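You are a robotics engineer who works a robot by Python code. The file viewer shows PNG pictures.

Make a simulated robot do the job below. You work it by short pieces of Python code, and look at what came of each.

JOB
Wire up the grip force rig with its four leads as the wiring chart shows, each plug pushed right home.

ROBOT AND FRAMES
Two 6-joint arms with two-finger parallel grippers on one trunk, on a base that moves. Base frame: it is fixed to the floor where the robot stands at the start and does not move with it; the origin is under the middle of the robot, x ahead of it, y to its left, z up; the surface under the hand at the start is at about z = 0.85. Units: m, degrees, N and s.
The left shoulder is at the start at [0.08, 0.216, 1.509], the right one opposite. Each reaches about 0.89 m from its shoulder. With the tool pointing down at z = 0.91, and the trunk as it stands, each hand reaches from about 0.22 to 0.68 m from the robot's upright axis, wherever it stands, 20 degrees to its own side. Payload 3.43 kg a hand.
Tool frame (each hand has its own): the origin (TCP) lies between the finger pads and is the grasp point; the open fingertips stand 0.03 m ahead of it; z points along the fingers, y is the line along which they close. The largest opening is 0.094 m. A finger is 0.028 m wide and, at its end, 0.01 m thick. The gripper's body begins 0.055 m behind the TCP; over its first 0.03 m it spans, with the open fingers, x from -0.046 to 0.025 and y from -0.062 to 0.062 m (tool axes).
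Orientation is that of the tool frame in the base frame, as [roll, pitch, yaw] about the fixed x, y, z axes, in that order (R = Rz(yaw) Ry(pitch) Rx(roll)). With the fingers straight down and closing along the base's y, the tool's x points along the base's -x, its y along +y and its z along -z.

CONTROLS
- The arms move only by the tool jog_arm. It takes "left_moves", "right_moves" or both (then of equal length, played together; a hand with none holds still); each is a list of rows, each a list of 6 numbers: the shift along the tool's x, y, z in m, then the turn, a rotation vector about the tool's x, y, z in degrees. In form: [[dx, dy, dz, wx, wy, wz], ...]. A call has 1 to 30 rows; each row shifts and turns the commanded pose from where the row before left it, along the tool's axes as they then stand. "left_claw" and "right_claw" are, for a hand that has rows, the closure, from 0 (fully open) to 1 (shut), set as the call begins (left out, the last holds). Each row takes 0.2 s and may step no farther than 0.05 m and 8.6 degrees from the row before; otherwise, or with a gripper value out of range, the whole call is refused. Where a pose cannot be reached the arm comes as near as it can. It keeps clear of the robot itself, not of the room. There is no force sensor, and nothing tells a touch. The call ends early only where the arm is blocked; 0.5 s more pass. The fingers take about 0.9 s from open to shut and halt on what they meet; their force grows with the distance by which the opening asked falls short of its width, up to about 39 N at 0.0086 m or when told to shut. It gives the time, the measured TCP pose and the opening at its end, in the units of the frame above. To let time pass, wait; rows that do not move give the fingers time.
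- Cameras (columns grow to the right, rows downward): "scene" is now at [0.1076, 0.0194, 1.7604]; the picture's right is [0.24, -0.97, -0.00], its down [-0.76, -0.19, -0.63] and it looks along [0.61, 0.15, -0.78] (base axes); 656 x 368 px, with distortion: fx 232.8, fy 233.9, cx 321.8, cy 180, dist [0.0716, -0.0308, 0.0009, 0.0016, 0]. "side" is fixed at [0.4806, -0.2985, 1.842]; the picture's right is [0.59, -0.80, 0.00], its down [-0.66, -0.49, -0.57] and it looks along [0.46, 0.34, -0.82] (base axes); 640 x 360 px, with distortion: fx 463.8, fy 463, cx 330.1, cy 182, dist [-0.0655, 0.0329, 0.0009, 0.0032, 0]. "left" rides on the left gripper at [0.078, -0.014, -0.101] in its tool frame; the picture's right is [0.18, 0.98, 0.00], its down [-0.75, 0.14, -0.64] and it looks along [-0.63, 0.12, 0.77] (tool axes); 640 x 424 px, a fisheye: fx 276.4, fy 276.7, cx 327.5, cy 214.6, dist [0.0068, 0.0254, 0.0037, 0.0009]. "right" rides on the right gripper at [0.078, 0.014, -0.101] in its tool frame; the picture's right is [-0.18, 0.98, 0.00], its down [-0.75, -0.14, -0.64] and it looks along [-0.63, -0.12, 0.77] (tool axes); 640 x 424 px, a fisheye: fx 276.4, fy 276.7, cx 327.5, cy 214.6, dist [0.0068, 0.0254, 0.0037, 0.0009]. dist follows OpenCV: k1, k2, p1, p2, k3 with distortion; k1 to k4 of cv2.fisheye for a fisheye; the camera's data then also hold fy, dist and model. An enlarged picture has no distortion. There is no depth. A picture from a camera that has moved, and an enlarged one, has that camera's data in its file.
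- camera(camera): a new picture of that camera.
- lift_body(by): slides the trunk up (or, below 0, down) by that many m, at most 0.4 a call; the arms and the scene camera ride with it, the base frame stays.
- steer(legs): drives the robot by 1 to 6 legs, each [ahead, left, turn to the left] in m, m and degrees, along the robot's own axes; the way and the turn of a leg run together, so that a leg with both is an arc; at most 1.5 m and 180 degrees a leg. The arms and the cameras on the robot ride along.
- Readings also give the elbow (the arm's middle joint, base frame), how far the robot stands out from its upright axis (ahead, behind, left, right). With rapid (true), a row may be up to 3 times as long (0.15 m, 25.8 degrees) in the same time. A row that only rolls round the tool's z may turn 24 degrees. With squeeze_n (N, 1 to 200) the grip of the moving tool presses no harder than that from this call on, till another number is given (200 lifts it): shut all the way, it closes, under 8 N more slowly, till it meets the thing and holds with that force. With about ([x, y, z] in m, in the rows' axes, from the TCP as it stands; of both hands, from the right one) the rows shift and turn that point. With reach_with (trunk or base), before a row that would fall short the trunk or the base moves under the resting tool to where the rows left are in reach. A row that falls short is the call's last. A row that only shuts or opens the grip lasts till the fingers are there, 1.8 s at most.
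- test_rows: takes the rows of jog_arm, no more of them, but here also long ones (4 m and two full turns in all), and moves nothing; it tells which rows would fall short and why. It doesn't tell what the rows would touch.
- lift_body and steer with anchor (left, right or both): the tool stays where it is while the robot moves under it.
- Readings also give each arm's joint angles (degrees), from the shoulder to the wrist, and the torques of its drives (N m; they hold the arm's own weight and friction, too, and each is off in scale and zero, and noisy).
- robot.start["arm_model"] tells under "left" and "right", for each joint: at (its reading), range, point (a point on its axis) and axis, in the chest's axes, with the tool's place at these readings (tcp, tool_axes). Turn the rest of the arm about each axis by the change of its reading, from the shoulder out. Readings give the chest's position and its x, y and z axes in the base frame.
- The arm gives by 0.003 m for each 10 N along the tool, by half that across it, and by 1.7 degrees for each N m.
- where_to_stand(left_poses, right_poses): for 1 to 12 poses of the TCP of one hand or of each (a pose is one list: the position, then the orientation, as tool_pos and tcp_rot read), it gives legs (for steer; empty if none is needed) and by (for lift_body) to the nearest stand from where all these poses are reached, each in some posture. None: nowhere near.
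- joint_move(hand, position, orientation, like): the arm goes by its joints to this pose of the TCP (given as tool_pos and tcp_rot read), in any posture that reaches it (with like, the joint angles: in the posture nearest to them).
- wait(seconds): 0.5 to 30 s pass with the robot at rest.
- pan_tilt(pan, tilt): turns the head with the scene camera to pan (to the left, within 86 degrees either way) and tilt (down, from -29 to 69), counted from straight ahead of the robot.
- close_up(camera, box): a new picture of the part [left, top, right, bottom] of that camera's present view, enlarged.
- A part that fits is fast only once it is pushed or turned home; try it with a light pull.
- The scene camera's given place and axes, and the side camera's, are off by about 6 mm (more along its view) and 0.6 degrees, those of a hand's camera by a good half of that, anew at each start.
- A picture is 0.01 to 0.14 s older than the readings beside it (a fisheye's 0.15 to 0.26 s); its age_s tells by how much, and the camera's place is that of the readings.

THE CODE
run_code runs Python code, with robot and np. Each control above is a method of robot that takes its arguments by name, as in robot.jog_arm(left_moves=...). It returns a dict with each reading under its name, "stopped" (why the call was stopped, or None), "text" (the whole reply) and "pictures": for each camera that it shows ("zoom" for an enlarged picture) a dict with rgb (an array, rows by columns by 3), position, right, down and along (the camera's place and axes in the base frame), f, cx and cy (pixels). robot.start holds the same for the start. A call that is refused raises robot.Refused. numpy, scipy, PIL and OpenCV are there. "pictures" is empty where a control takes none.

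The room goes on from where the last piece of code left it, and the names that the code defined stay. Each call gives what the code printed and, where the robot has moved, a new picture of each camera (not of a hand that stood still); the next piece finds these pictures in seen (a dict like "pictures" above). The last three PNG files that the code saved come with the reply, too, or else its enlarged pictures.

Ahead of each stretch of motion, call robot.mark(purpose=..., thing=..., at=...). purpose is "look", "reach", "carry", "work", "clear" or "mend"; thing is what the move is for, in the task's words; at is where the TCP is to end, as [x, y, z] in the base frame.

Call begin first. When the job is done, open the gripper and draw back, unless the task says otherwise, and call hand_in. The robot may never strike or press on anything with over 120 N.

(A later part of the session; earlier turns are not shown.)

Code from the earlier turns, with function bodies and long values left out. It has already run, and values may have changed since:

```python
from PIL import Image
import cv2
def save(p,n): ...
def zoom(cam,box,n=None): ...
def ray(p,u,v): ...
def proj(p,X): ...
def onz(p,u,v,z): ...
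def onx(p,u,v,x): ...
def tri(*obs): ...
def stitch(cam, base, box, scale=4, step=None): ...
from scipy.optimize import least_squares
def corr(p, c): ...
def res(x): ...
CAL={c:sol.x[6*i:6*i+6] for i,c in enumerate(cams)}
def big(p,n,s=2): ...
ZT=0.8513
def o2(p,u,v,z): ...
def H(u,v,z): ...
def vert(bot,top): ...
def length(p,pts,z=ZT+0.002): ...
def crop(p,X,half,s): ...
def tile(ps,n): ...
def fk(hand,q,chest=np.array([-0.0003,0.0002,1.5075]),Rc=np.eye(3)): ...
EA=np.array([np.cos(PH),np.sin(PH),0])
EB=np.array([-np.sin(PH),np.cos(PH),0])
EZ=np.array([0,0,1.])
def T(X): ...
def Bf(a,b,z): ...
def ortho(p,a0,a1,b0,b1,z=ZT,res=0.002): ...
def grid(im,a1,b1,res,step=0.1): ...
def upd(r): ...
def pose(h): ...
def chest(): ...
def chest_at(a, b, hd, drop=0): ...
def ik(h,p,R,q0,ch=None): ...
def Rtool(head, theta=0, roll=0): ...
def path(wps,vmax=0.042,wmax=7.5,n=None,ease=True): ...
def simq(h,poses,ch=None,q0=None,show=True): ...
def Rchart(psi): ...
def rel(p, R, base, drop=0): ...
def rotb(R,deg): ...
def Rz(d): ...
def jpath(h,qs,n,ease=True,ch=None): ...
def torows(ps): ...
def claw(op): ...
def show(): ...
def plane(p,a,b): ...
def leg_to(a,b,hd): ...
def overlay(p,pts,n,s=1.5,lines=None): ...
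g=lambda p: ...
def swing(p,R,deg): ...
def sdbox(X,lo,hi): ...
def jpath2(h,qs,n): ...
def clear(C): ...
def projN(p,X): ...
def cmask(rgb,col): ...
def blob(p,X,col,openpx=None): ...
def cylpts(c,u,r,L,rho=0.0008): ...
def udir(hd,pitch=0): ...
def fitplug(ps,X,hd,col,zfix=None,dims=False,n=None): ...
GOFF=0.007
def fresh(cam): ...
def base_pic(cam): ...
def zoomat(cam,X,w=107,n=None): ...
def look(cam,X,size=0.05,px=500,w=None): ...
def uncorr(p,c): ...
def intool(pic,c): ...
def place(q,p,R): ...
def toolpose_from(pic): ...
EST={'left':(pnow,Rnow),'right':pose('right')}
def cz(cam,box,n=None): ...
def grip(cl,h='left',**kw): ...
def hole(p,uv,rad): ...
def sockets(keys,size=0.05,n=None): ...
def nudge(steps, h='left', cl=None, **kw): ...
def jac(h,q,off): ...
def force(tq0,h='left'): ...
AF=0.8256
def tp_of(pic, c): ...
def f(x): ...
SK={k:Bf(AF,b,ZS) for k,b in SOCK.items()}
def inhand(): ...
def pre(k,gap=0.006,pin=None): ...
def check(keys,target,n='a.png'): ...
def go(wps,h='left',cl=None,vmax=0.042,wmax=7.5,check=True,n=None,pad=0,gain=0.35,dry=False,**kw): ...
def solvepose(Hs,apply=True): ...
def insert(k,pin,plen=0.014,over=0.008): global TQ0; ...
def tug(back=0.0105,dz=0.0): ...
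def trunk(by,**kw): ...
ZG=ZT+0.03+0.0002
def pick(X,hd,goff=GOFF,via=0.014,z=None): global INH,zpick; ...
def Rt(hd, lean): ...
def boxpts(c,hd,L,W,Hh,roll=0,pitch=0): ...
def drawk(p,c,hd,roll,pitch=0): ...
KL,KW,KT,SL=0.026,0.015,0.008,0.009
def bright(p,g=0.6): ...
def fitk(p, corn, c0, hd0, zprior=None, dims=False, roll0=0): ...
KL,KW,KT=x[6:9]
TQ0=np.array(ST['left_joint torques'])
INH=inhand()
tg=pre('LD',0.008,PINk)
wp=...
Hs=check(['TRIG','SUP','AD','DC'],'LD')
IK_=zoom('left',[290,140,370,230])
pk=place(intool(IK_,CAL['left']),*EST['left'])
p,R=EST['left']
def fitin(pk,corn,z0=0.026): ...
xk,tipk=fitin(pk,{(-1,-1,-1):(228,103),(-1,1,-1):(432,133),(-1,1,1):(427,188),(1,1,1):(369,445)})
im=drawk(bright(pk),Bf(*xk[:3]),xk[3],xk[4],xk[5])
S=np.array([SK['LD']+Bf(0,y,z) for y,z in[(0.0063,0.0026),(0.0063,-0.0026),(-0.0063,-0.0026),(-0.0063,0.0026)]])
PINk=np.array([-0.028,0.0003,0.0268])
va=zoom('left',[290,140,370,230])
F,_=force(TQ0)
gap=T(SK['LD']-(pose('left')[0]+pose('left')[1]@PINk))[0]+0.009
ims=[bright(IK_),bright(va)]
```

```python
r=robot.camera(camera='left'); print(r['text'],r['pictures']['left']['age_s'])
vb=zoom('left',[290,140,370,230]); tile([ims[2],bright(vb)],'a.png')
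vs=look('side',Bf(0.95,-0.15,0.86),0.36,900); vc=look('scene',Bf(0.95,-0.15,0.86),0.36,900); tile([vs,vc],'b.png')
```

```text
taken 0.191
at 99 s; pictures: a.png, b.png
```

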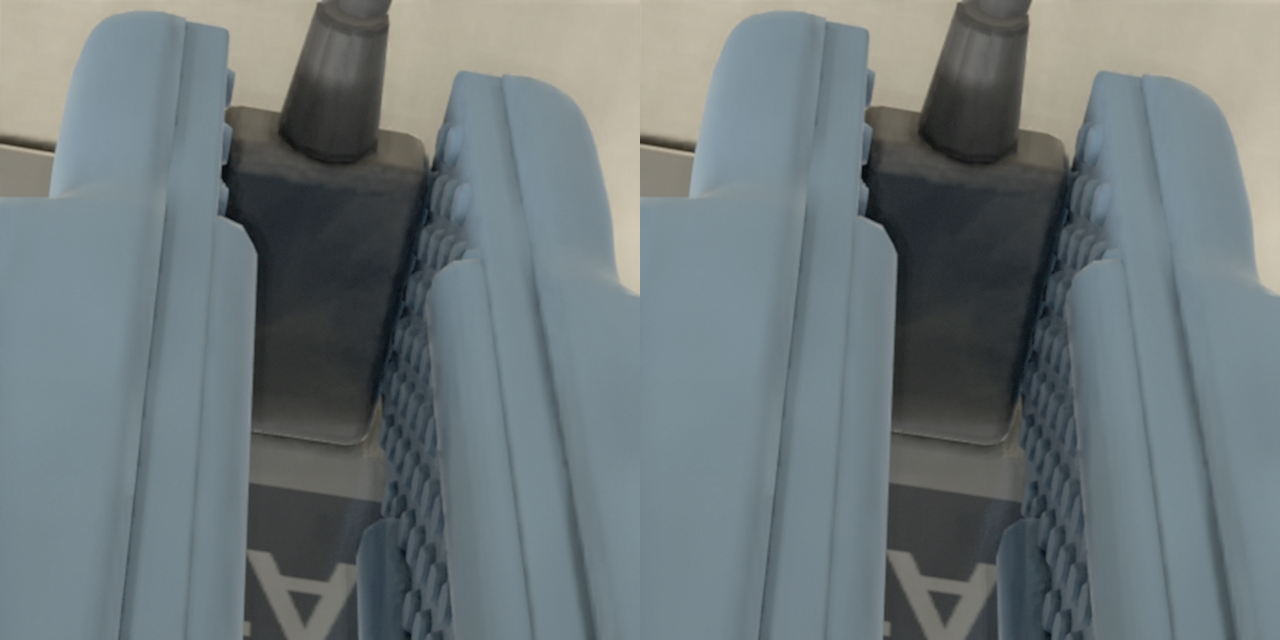

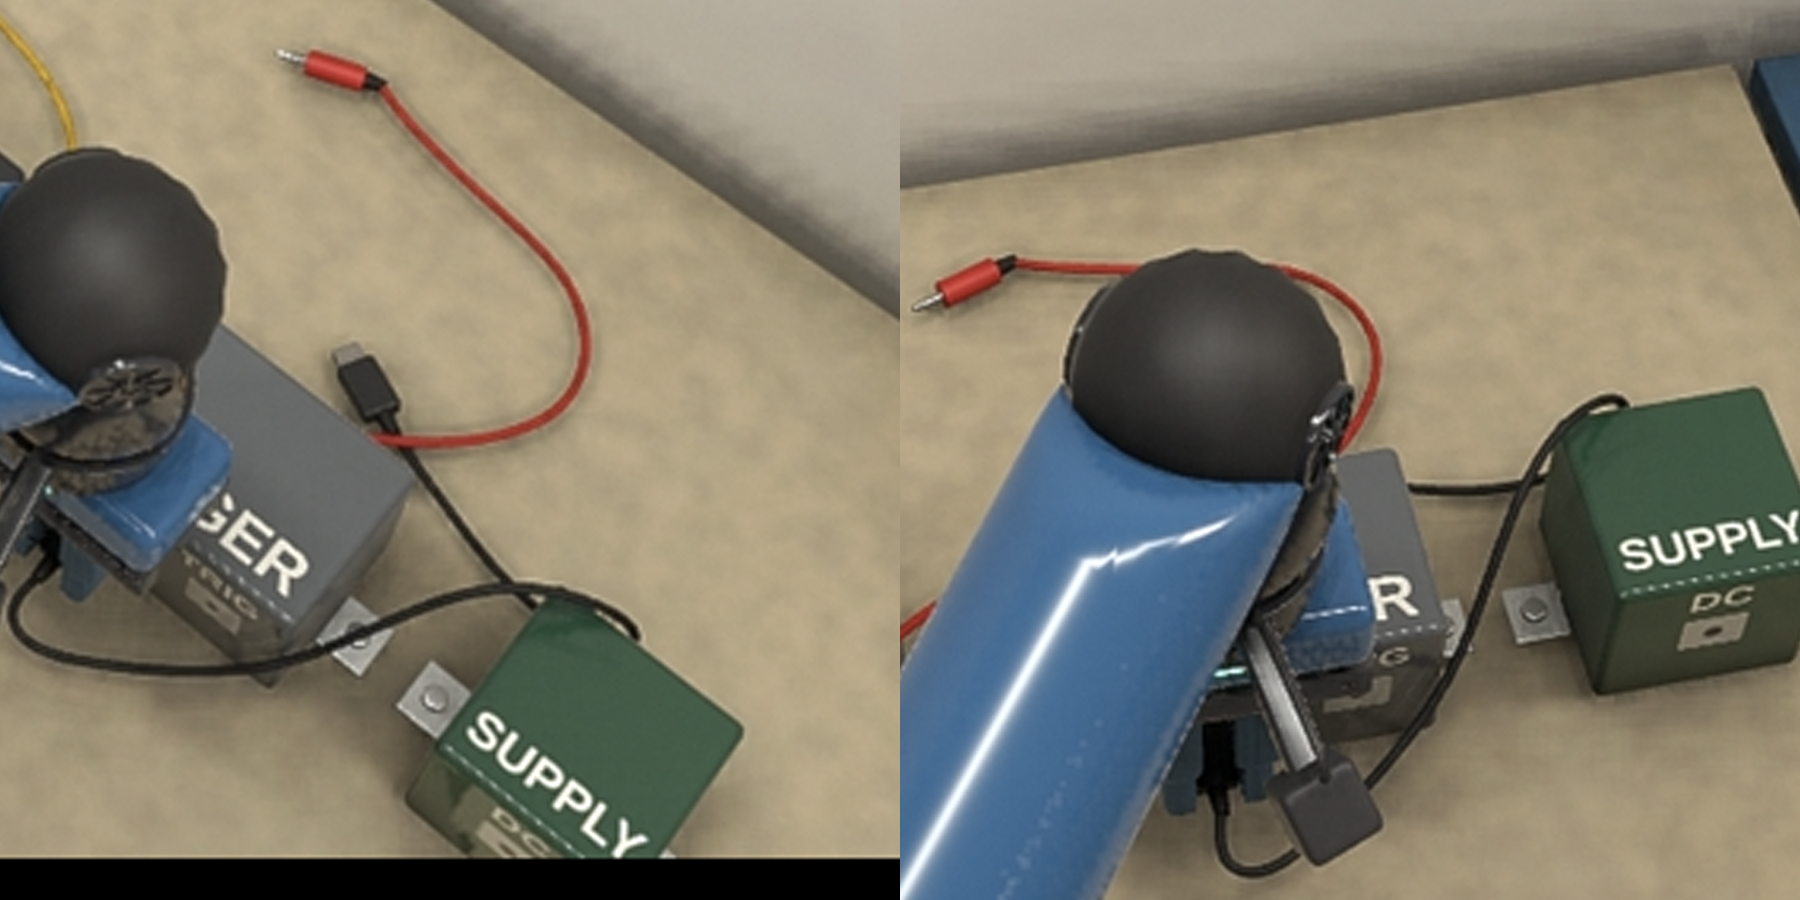

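```python
X=Bf(1.055,-0.008,ZT+0.006); vs=look('side',X,0.08,600)
x,e=fitplug([vs],X,112,'red',zfix=ZT+0.006); print(x,e)
Xb=Bf(*x[:3])+Bf(0.0007,-0.001,0); hd=x[3]+0.3; tg=Xb-GOFF*udir(hd); tg[2]=ZG
p,R=EST['left']
robot.mark(purpose='clear',thing='black plug in LOGGER DATA',at=(p+Bf(-0.003,0,0.05)).tolist())
grip(claw(0.030))
robot.mark(purpose='reach',thing='red lead, second plug',at=tg.tolist())
wp=[(p+Bf(-0.001,0,0.04),Rt(0,3)),(Bf(0.84,-0.06,0.99),Rt(22,11)),(Bf(0.96,-0.03,0.995),Rt(72,3)),(tg+[0,0,0.04+0.04],Rtool(hd))]
go(wp,wmax=8.2,cl=claw(0.028))
trunk(-0.04)
v1=look('left',Xb,0.06,600); x,e=fitplug([v1],Xb,hd,'red',zfix=ZT+0.006,dims=True,n='a.png'); print(x,e)
save(look('side',SK['LD']-0.015*EA,0.08,700),'b.png')
```

```text
[  1.0626  -0.0119   0.8573 110.923    0.0059   0.026 ] 0.7770663217360085
open 0.0299 at [ 0.8054 -0.0686  0.9187] t 100.7
left rows 17 max err 0.0000 min margin 3.3 end q [  5.  50.   0.  37.   0. -87. 131.] max dq [ 2.  5.  0. 10.  2.  5.  7.]
at [ 1.0674 -0.0186  0.9618] err mm [1.6 0.8 0.3] [-0.2   0.24  0.03] open 0.028 chest z 1.4215 t 104.5
left err mm [ 1.   0.2 -0. ]
right err mm [-1.6  0.4 -1.2]
chest z 1.4215 1.3803 t 105.6
[  1.0626  -0.0115   0.8573 111.4447   0.0059   0.0262] 1.2392703054921737
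at 106 s; pictures: scene, right, left, side, a.png, b.png
```

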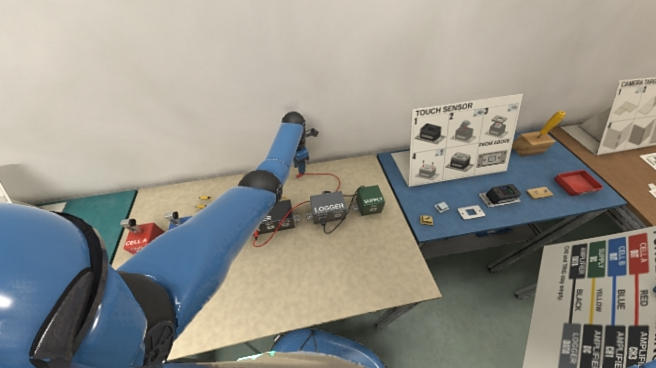

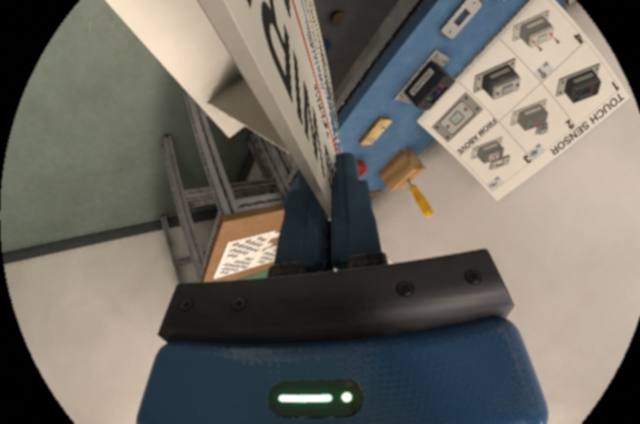

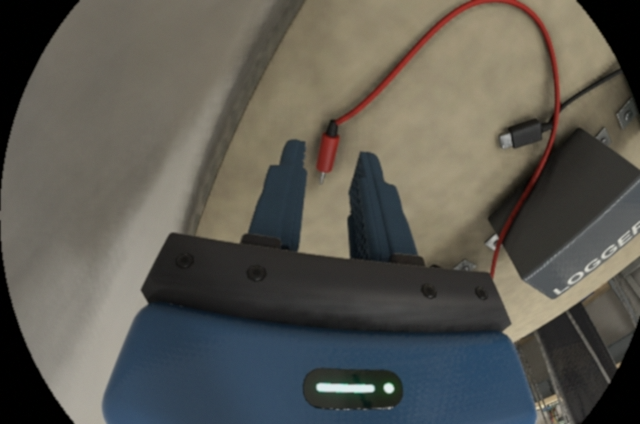

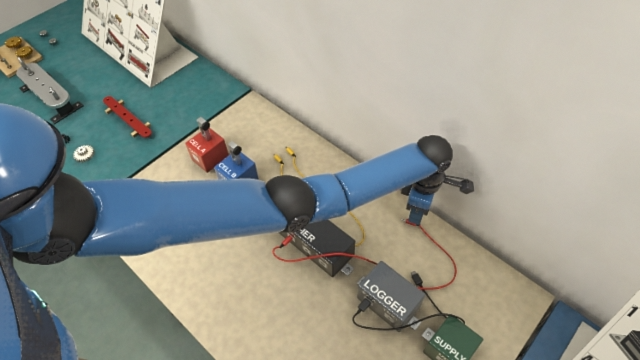

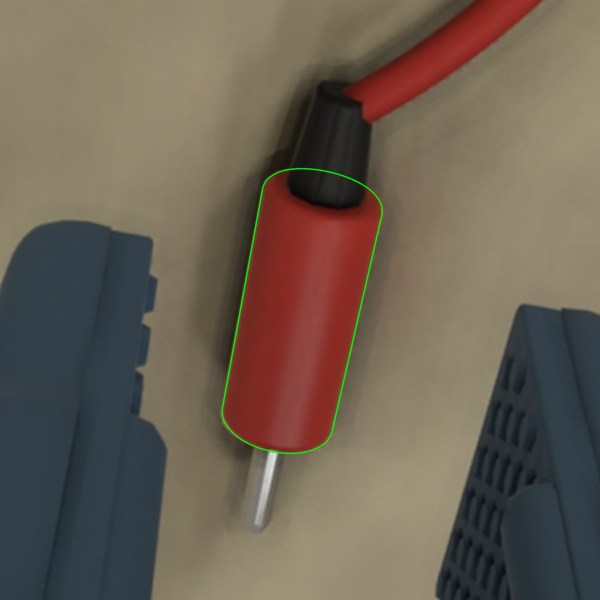

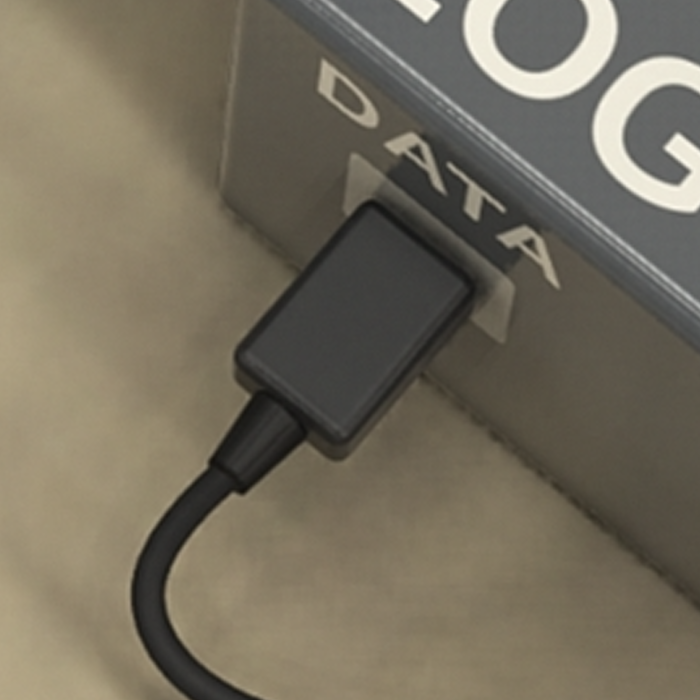

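```python
pick(Bf(*x[:3]),x[3]-0.3)
ps_=zoomat('side',Bf(0.9,0.25,0.9),330); big(ps_,'b.png',2)
```

```text
left rows 6 max err 0.0018 min margin 10.5 end q [  5.  59.   0.  12.   0. -71. 131.] max dq [0. 3. 0. 6. 0. 4. 0.]
at [ 1.0655 -0.0178  0.8815] err mm [0.4 0.3 0. ] [-0.29  0.21  0.  ] open 0.028 chest z 1.3775 t 107.0
tq [0.92, 17.5, 0.96, 5.05, 0.24, -0.08, 0.19]
open 0.0103 at [ 1.0671 -0.0177  0.8816] t 107.8
zpick 0.8815500000000001
at 108 s; pictures: scene, left, side, a.png, b.png
```

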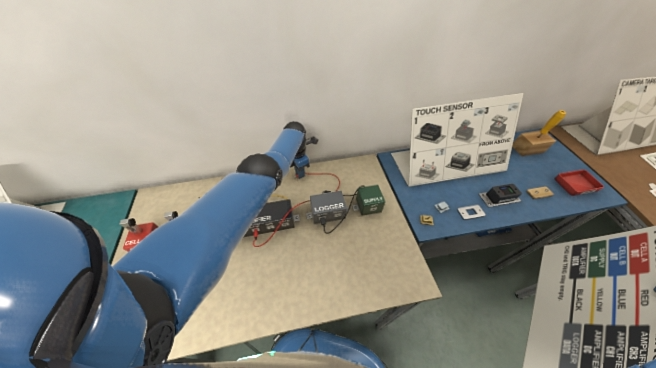

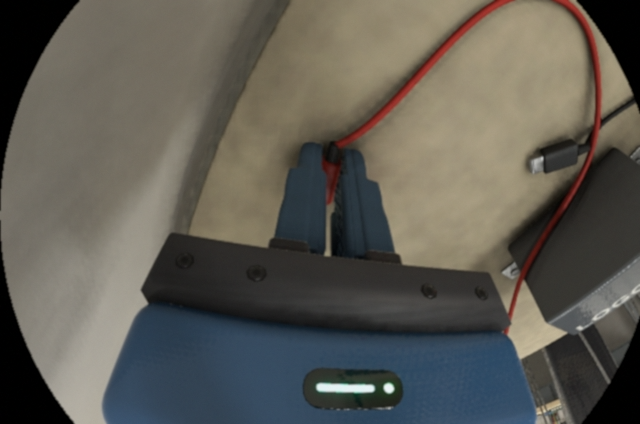

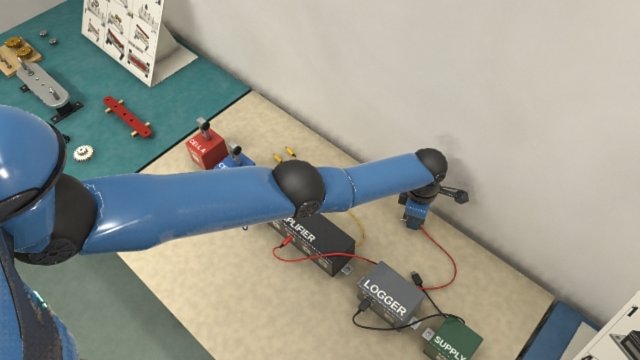

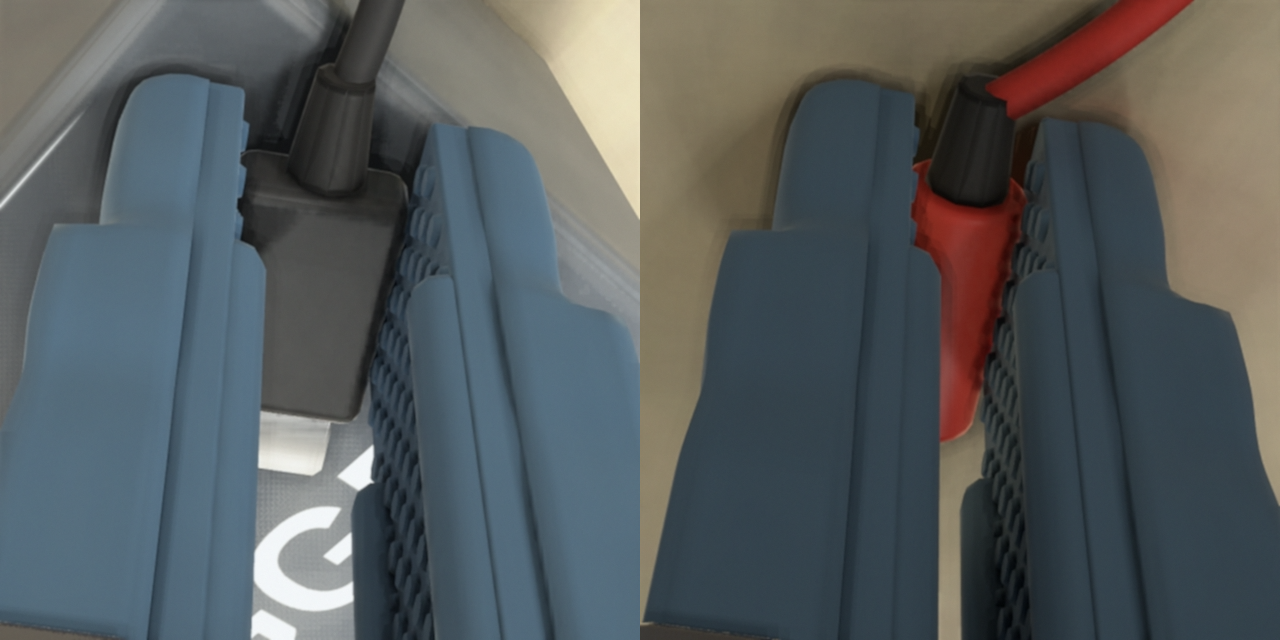

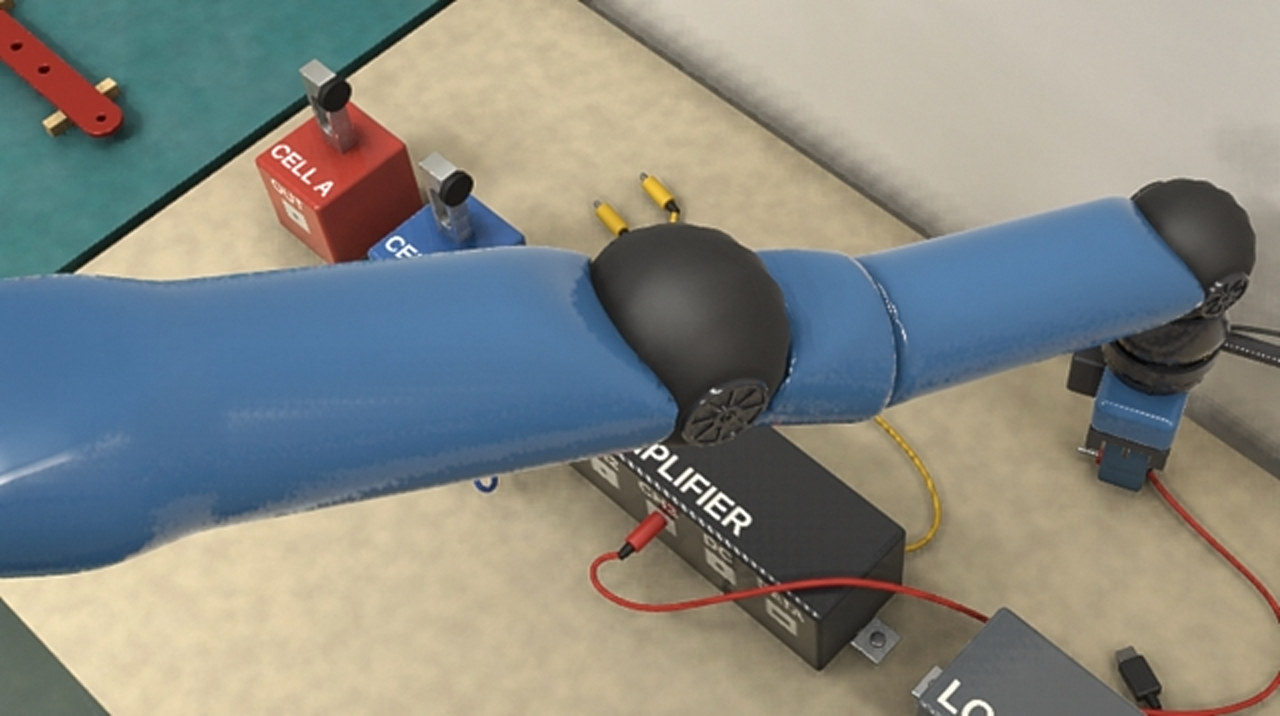

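```python
PINr=np.array([-0.0325,0,0.0243]); tg=pre('A',pin=PINr)
robot.mark(purpose='carry',thing='red lead to CELL A OUT',at=tg.tolist())
trunk(0.06)
p,R=EST['left']
wp=[(Bf(1.04,0.03,1.01),Rt(107,3)),(Bf(0.99,0.19,1.055),Rt(88,9)),(Bf(0.90,0.305,1.05),Rt(62,16)),(Bf(0.805,0.37,1.02),Rt(35,14)),(Bf(0.765,0.48,0.98),Rt(10,5)),(tg-0.016*EA+0.006*EZ,Rtool(0)),(tg,Rtool(0))]
go(wp,vmax=0.038,wmax=8)
Hs=check(['CH2'],'A')
tile([INH,inhand()],'b.png')
big(cz('side',[170,120,490,300]),'c.png',2)
```

```text
left err mm [ 1.7 -0.2  0.1]
right err mm [ 1.5  0.7 -0.6]
chest z 1.3775 1.4382 t 109.1
left rows 22 max err 0.0000 min margin 2.0 end q [  72.   14.    0.   86.    0. -101.  -47.] max dq [ 5.  8.  0. 20.  2. 11. 13.]
at [0.7854 0.5171 0.9138] err mm [-1.7 -1.  -2. ] [ 0.2  -0.   -0.05] open 0.0103 chest z 1.4383 t 113.9
CH2 not seen
at 114 s; pictures: scene, right, left, side, a.png, b.png, c.png
```

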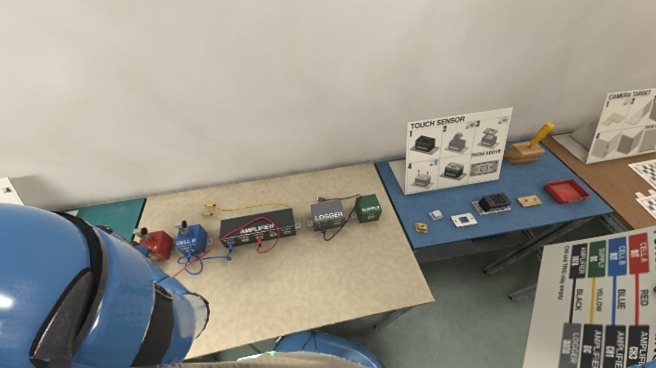

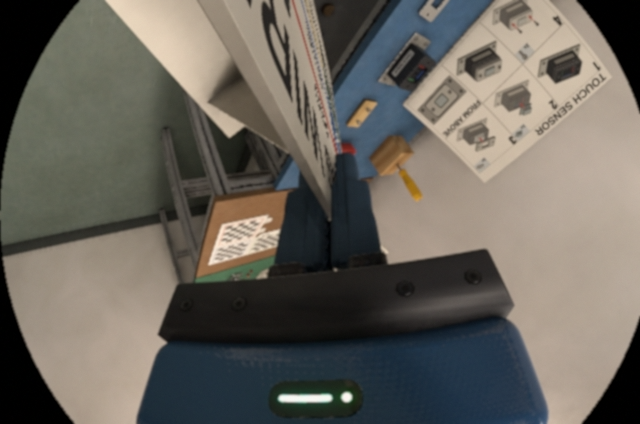

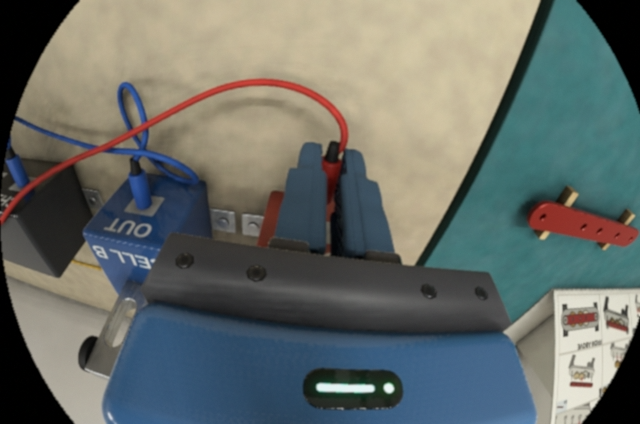

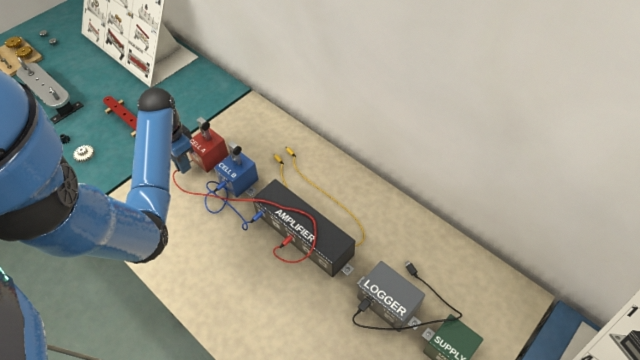

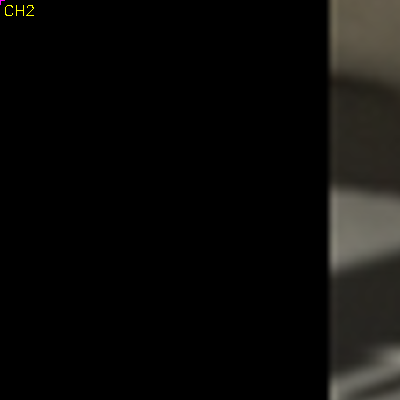

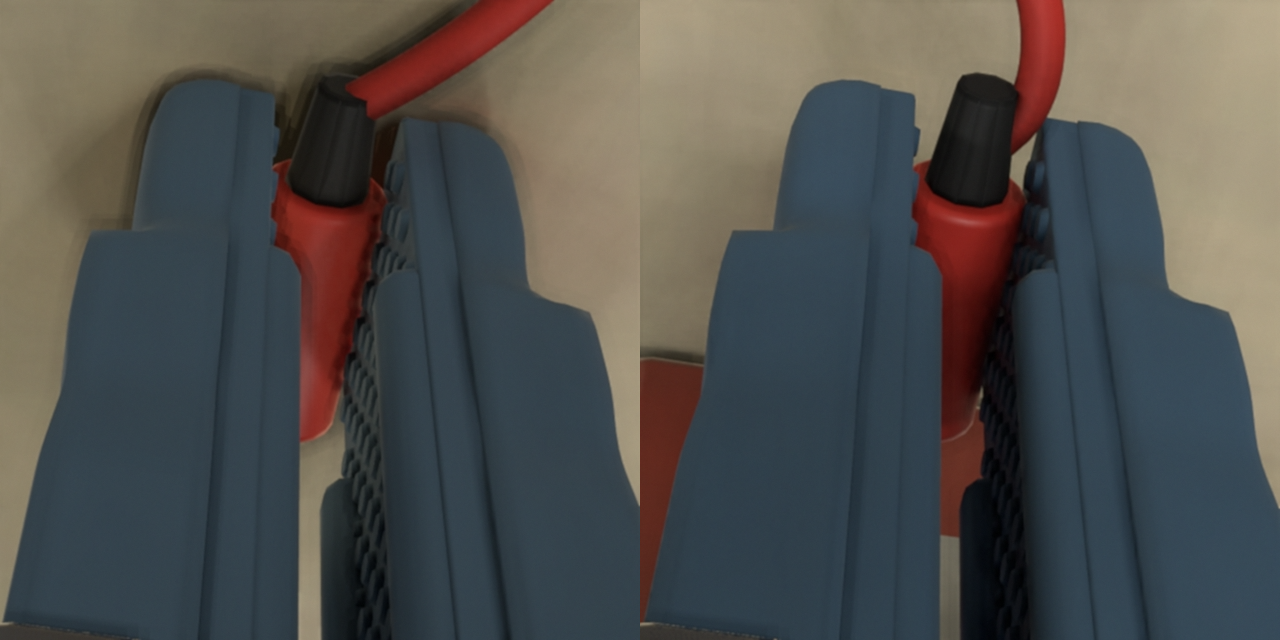

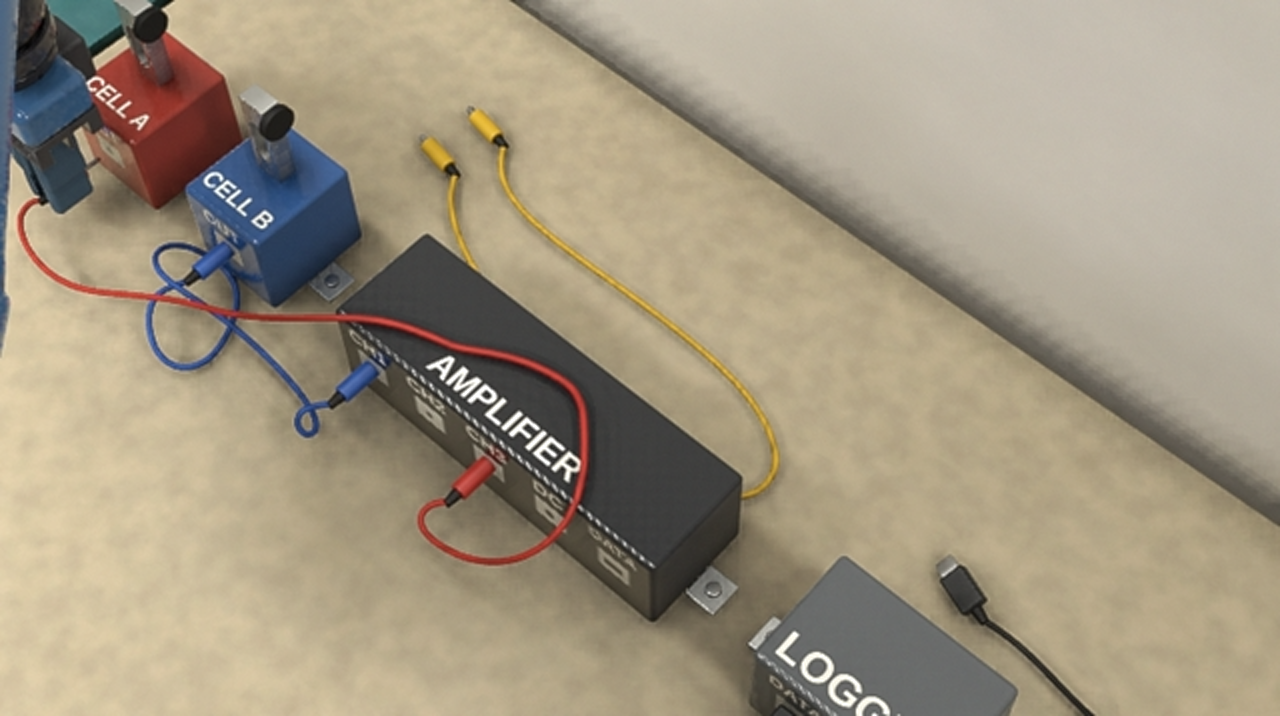

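```python
import inspect
show()
```

```text
left T [0.7854 0.5171 0.9138] open 0.0103 q [  72.2   14.3    0.    86.7   -0.1 -100.9  -47.3]
right T [ 0.4043 -0.728   1.1549] open 0.0069 q [  67.8   30.2    0.    98.3   40.7 -109.5  -17.7]
chest [0.321  0.0296 1.4383] hd -24.92 base [0.3207, -0.0016, -30.4] t 113.9
at 114 s; pictures: none, as the robot has not moved
```

```python
a=look('side',SK['A']-0.008*EA,0.05,700); b=look('left',SK['A']-0.008*EA,0.08,700); c=look('scene',SK['A']-0.008*EA,0.10,700)
tile([a,b,c],'a.png')
p,R=EST['left']; print(T(p),T(p+R@PINr-SK['A'])*1000, T(pose('left')[0]+pose('left')[1]@PINr-SK['A'])*1000)
```

```text
[0.7865 0.5178 0.9151] [-6.5829 -0.3176 -0.7   ] [-7.6654 -0.9075 -1.9999]
at 114 s; pictures: none, as the robot has not moved
```

View a.png

```text
The path a.png is not an absolute path, it should start with `/`. Maybe you meant /a.png?
```

```python
import os; print(os.getcwd()); tile([a,b,c],'b.png')
```

```text
/workdir/runs/start0
at 114 s; pictures: none, as the robot has not moved
```

View /workdir/runs/start0/b.png

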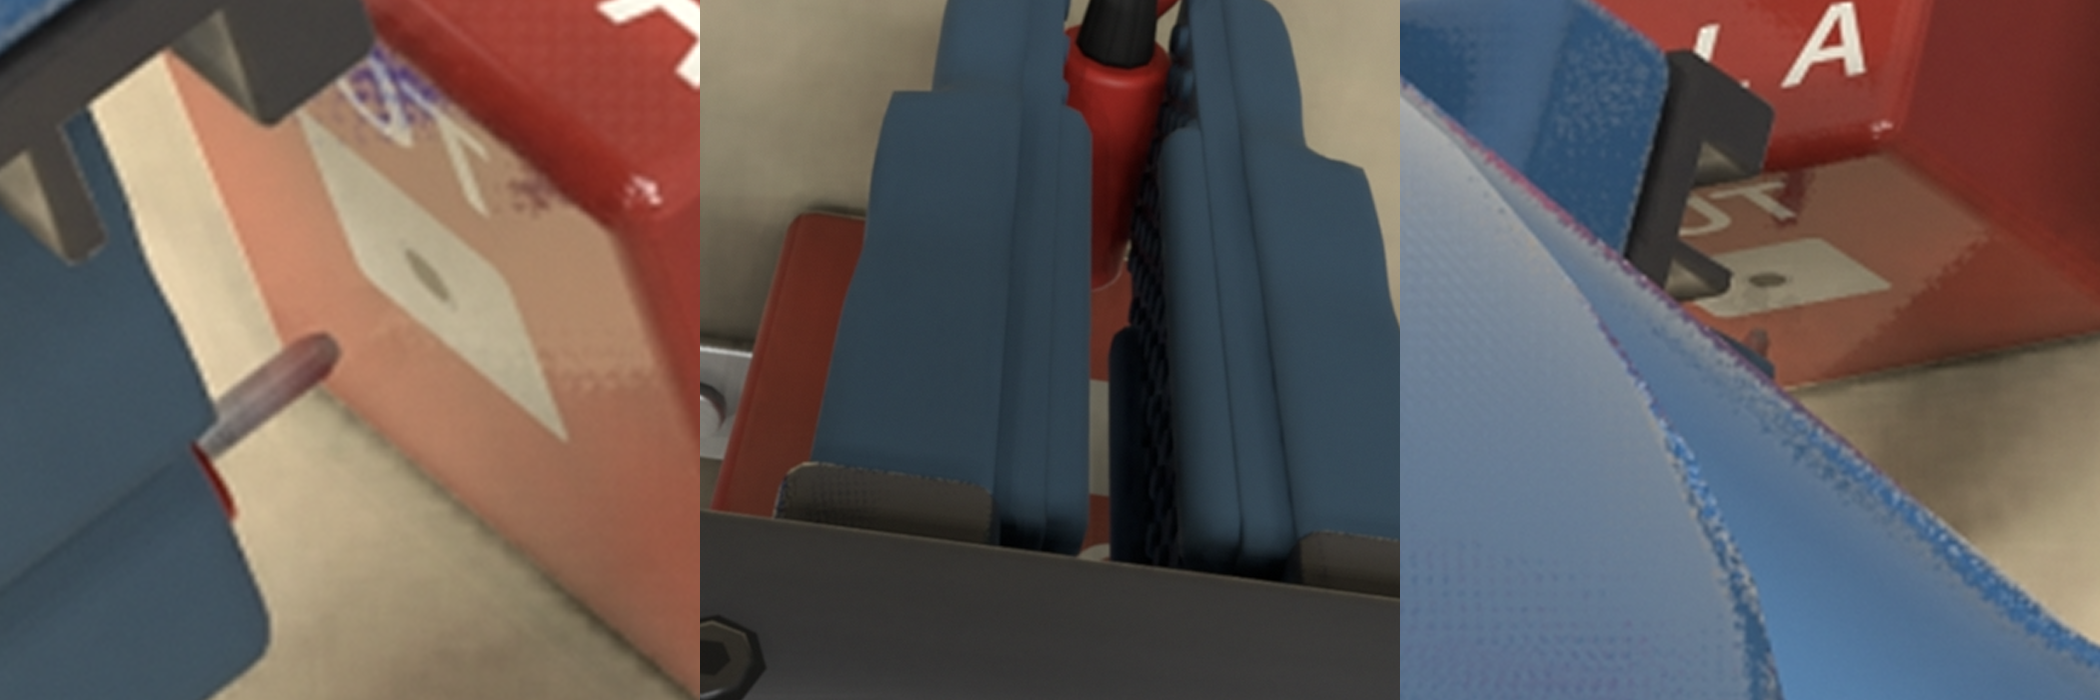

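```python
a=look('side',SK['A']-0.004*EA,0.025,700); c=look('scene',SK['A']-0.004*EA,0.04,700)
p,R=EST['left']
overlay(a,[SK['A'],p+R@PINr],'a.png',1); overlay(c,[SK['A'],p+R@PINr],'b.png',1)
tile([dict(rgb=np.array(Image.open('a.png'))),dict(rgb=np.array(Image.open('b.png')))],'c.png')
```

```text
at 114 s; pictures: a.png, b.png, c.png
```

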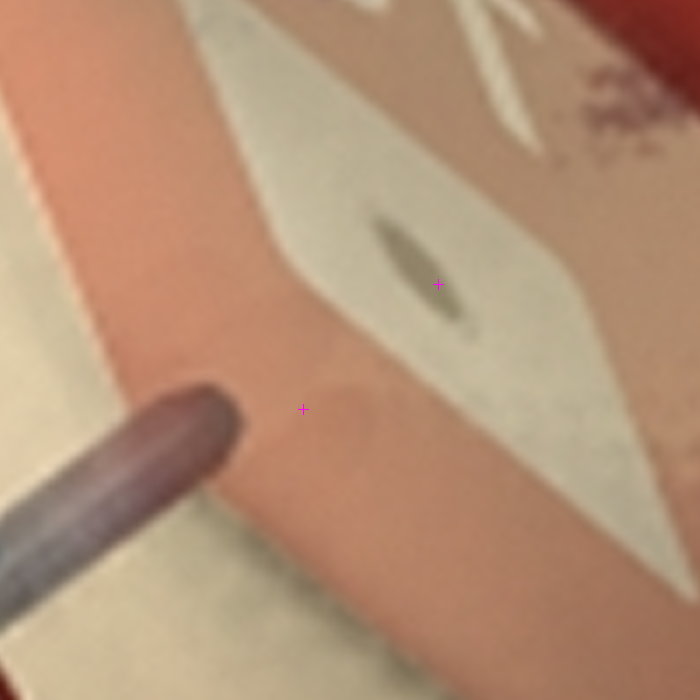

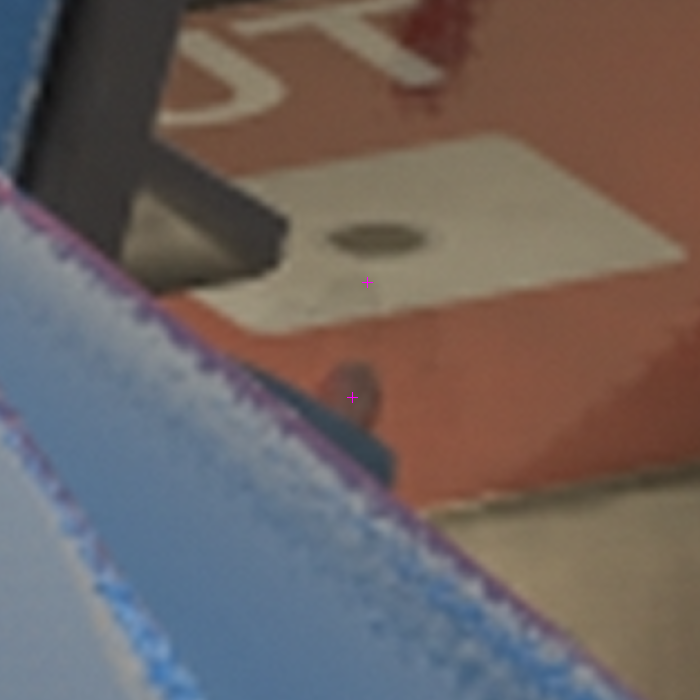

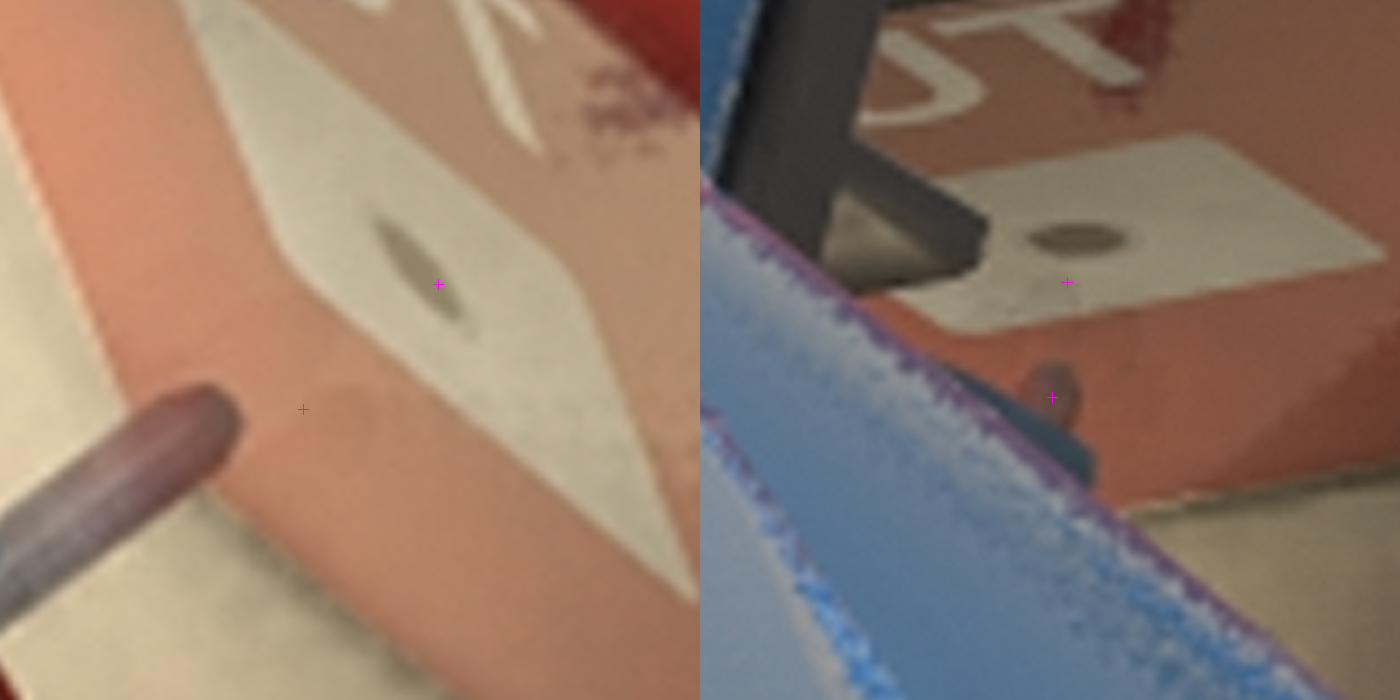

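View /workdir/runs/start0/c.png

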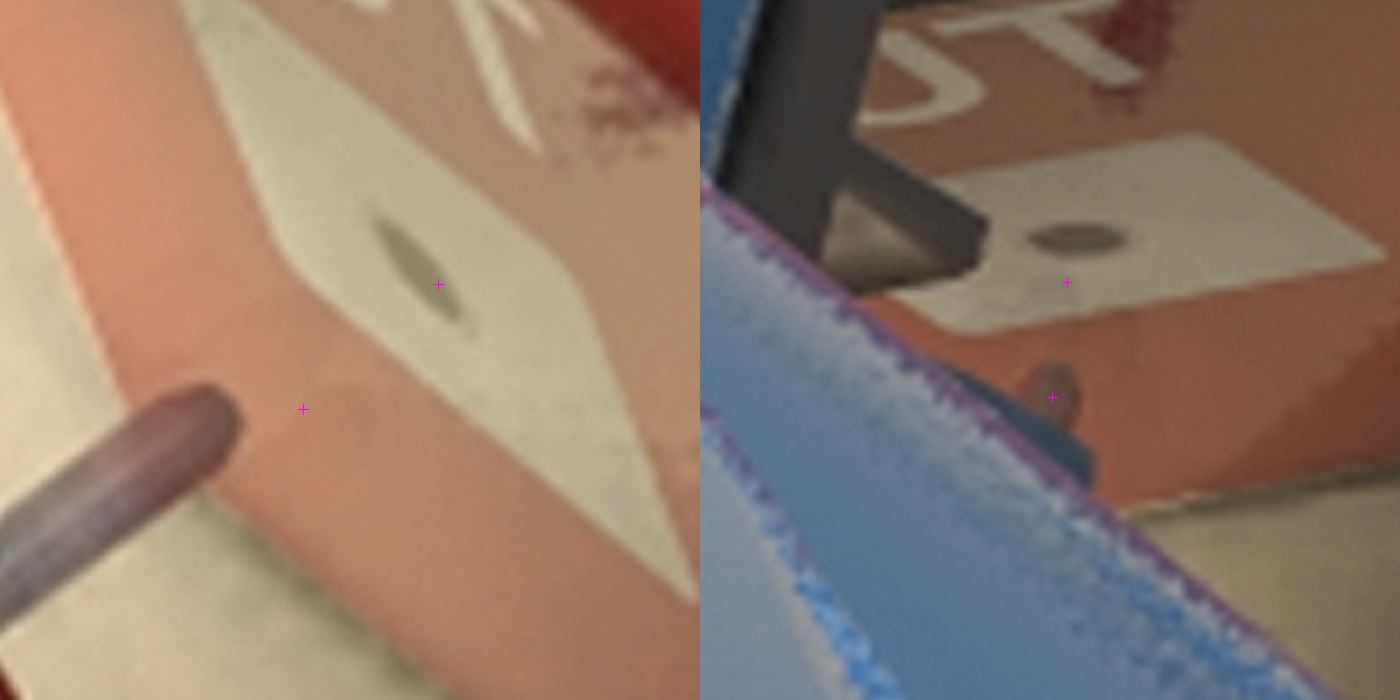

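```python
Hh,e1=tri((a,419,271),(c,377,240)); Pp,e2=tri((a,205,420),(c,351,389))
print(T(Hh),e1,T(Pp),e2,(T(Hh-Pp)*1000).round(2))
def reljac(pic,X):
    return np.array([(proj(pic,X+0.001*e)-proj(pic,X)) for e in (EA,EB,EZ)]).T
Ja=reljac(a,SK['A']); Jc=reljac(c,SK['A']); print(Ja,Jc)
J=np.vstack([Ja,Jc]); d=np.array([419-205,271-420,377-351,240-389.]); s=np.linalg.lstsq(J,d,rcond=None); print(s[0],J@s[0]-d, np.sqrt(np.diag(np.linalg.inv(J.T@J)))*3)
```

```text
[0.8218 0.51   0.9033] [0.0004, 0.0004] [0.811  0.5067 0.9077] [0.0002, 0.0002] [10.77  3.3  -4.34]
[[ 22.0493 -17.5695  -6.8596]
 [-16.4073 -14.5408 -17.2553]] [[  4.2128 -18.502   -9.9573]
 [-16.934    3.3296  -6.2948]]
[11.      3.414  -4.5598] [-0.1626 -2.4429  2.5776  2.7965] [0.3112 0.5799 0.7746]
at 114 s; pictures: none, as the robot has not moved
```

```python
h=base_pic('left'); big(h,'a.png') if False else Image.fromarray(cv2.resize(h['rgb'],None,fx=2,fy=2,interpolation=cv2.INTER_CUBIC)).save('a.png')
z=look('left',SK['A'],0.12,1000); overlay(z,[SK['A']+db*EB+dz*EZ for db in(-0.009,0,0.009) for dz in (-0.009,0,0.009)]+[Bf(AF,0.5181+db,ZT) for db in (-0.04,-0.035,-0.03,0.03,0.035,0.04)],'b.png',1)
s=base_pic('side'); Image.fromarray(cv2.resize(s['rgb'],None,fx=2,fy=2,interpolation=cv2.INTER_CUBIC)).save('c.png')
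```

```text
at 114 s; pictures: a.png, b.png, c.png
```

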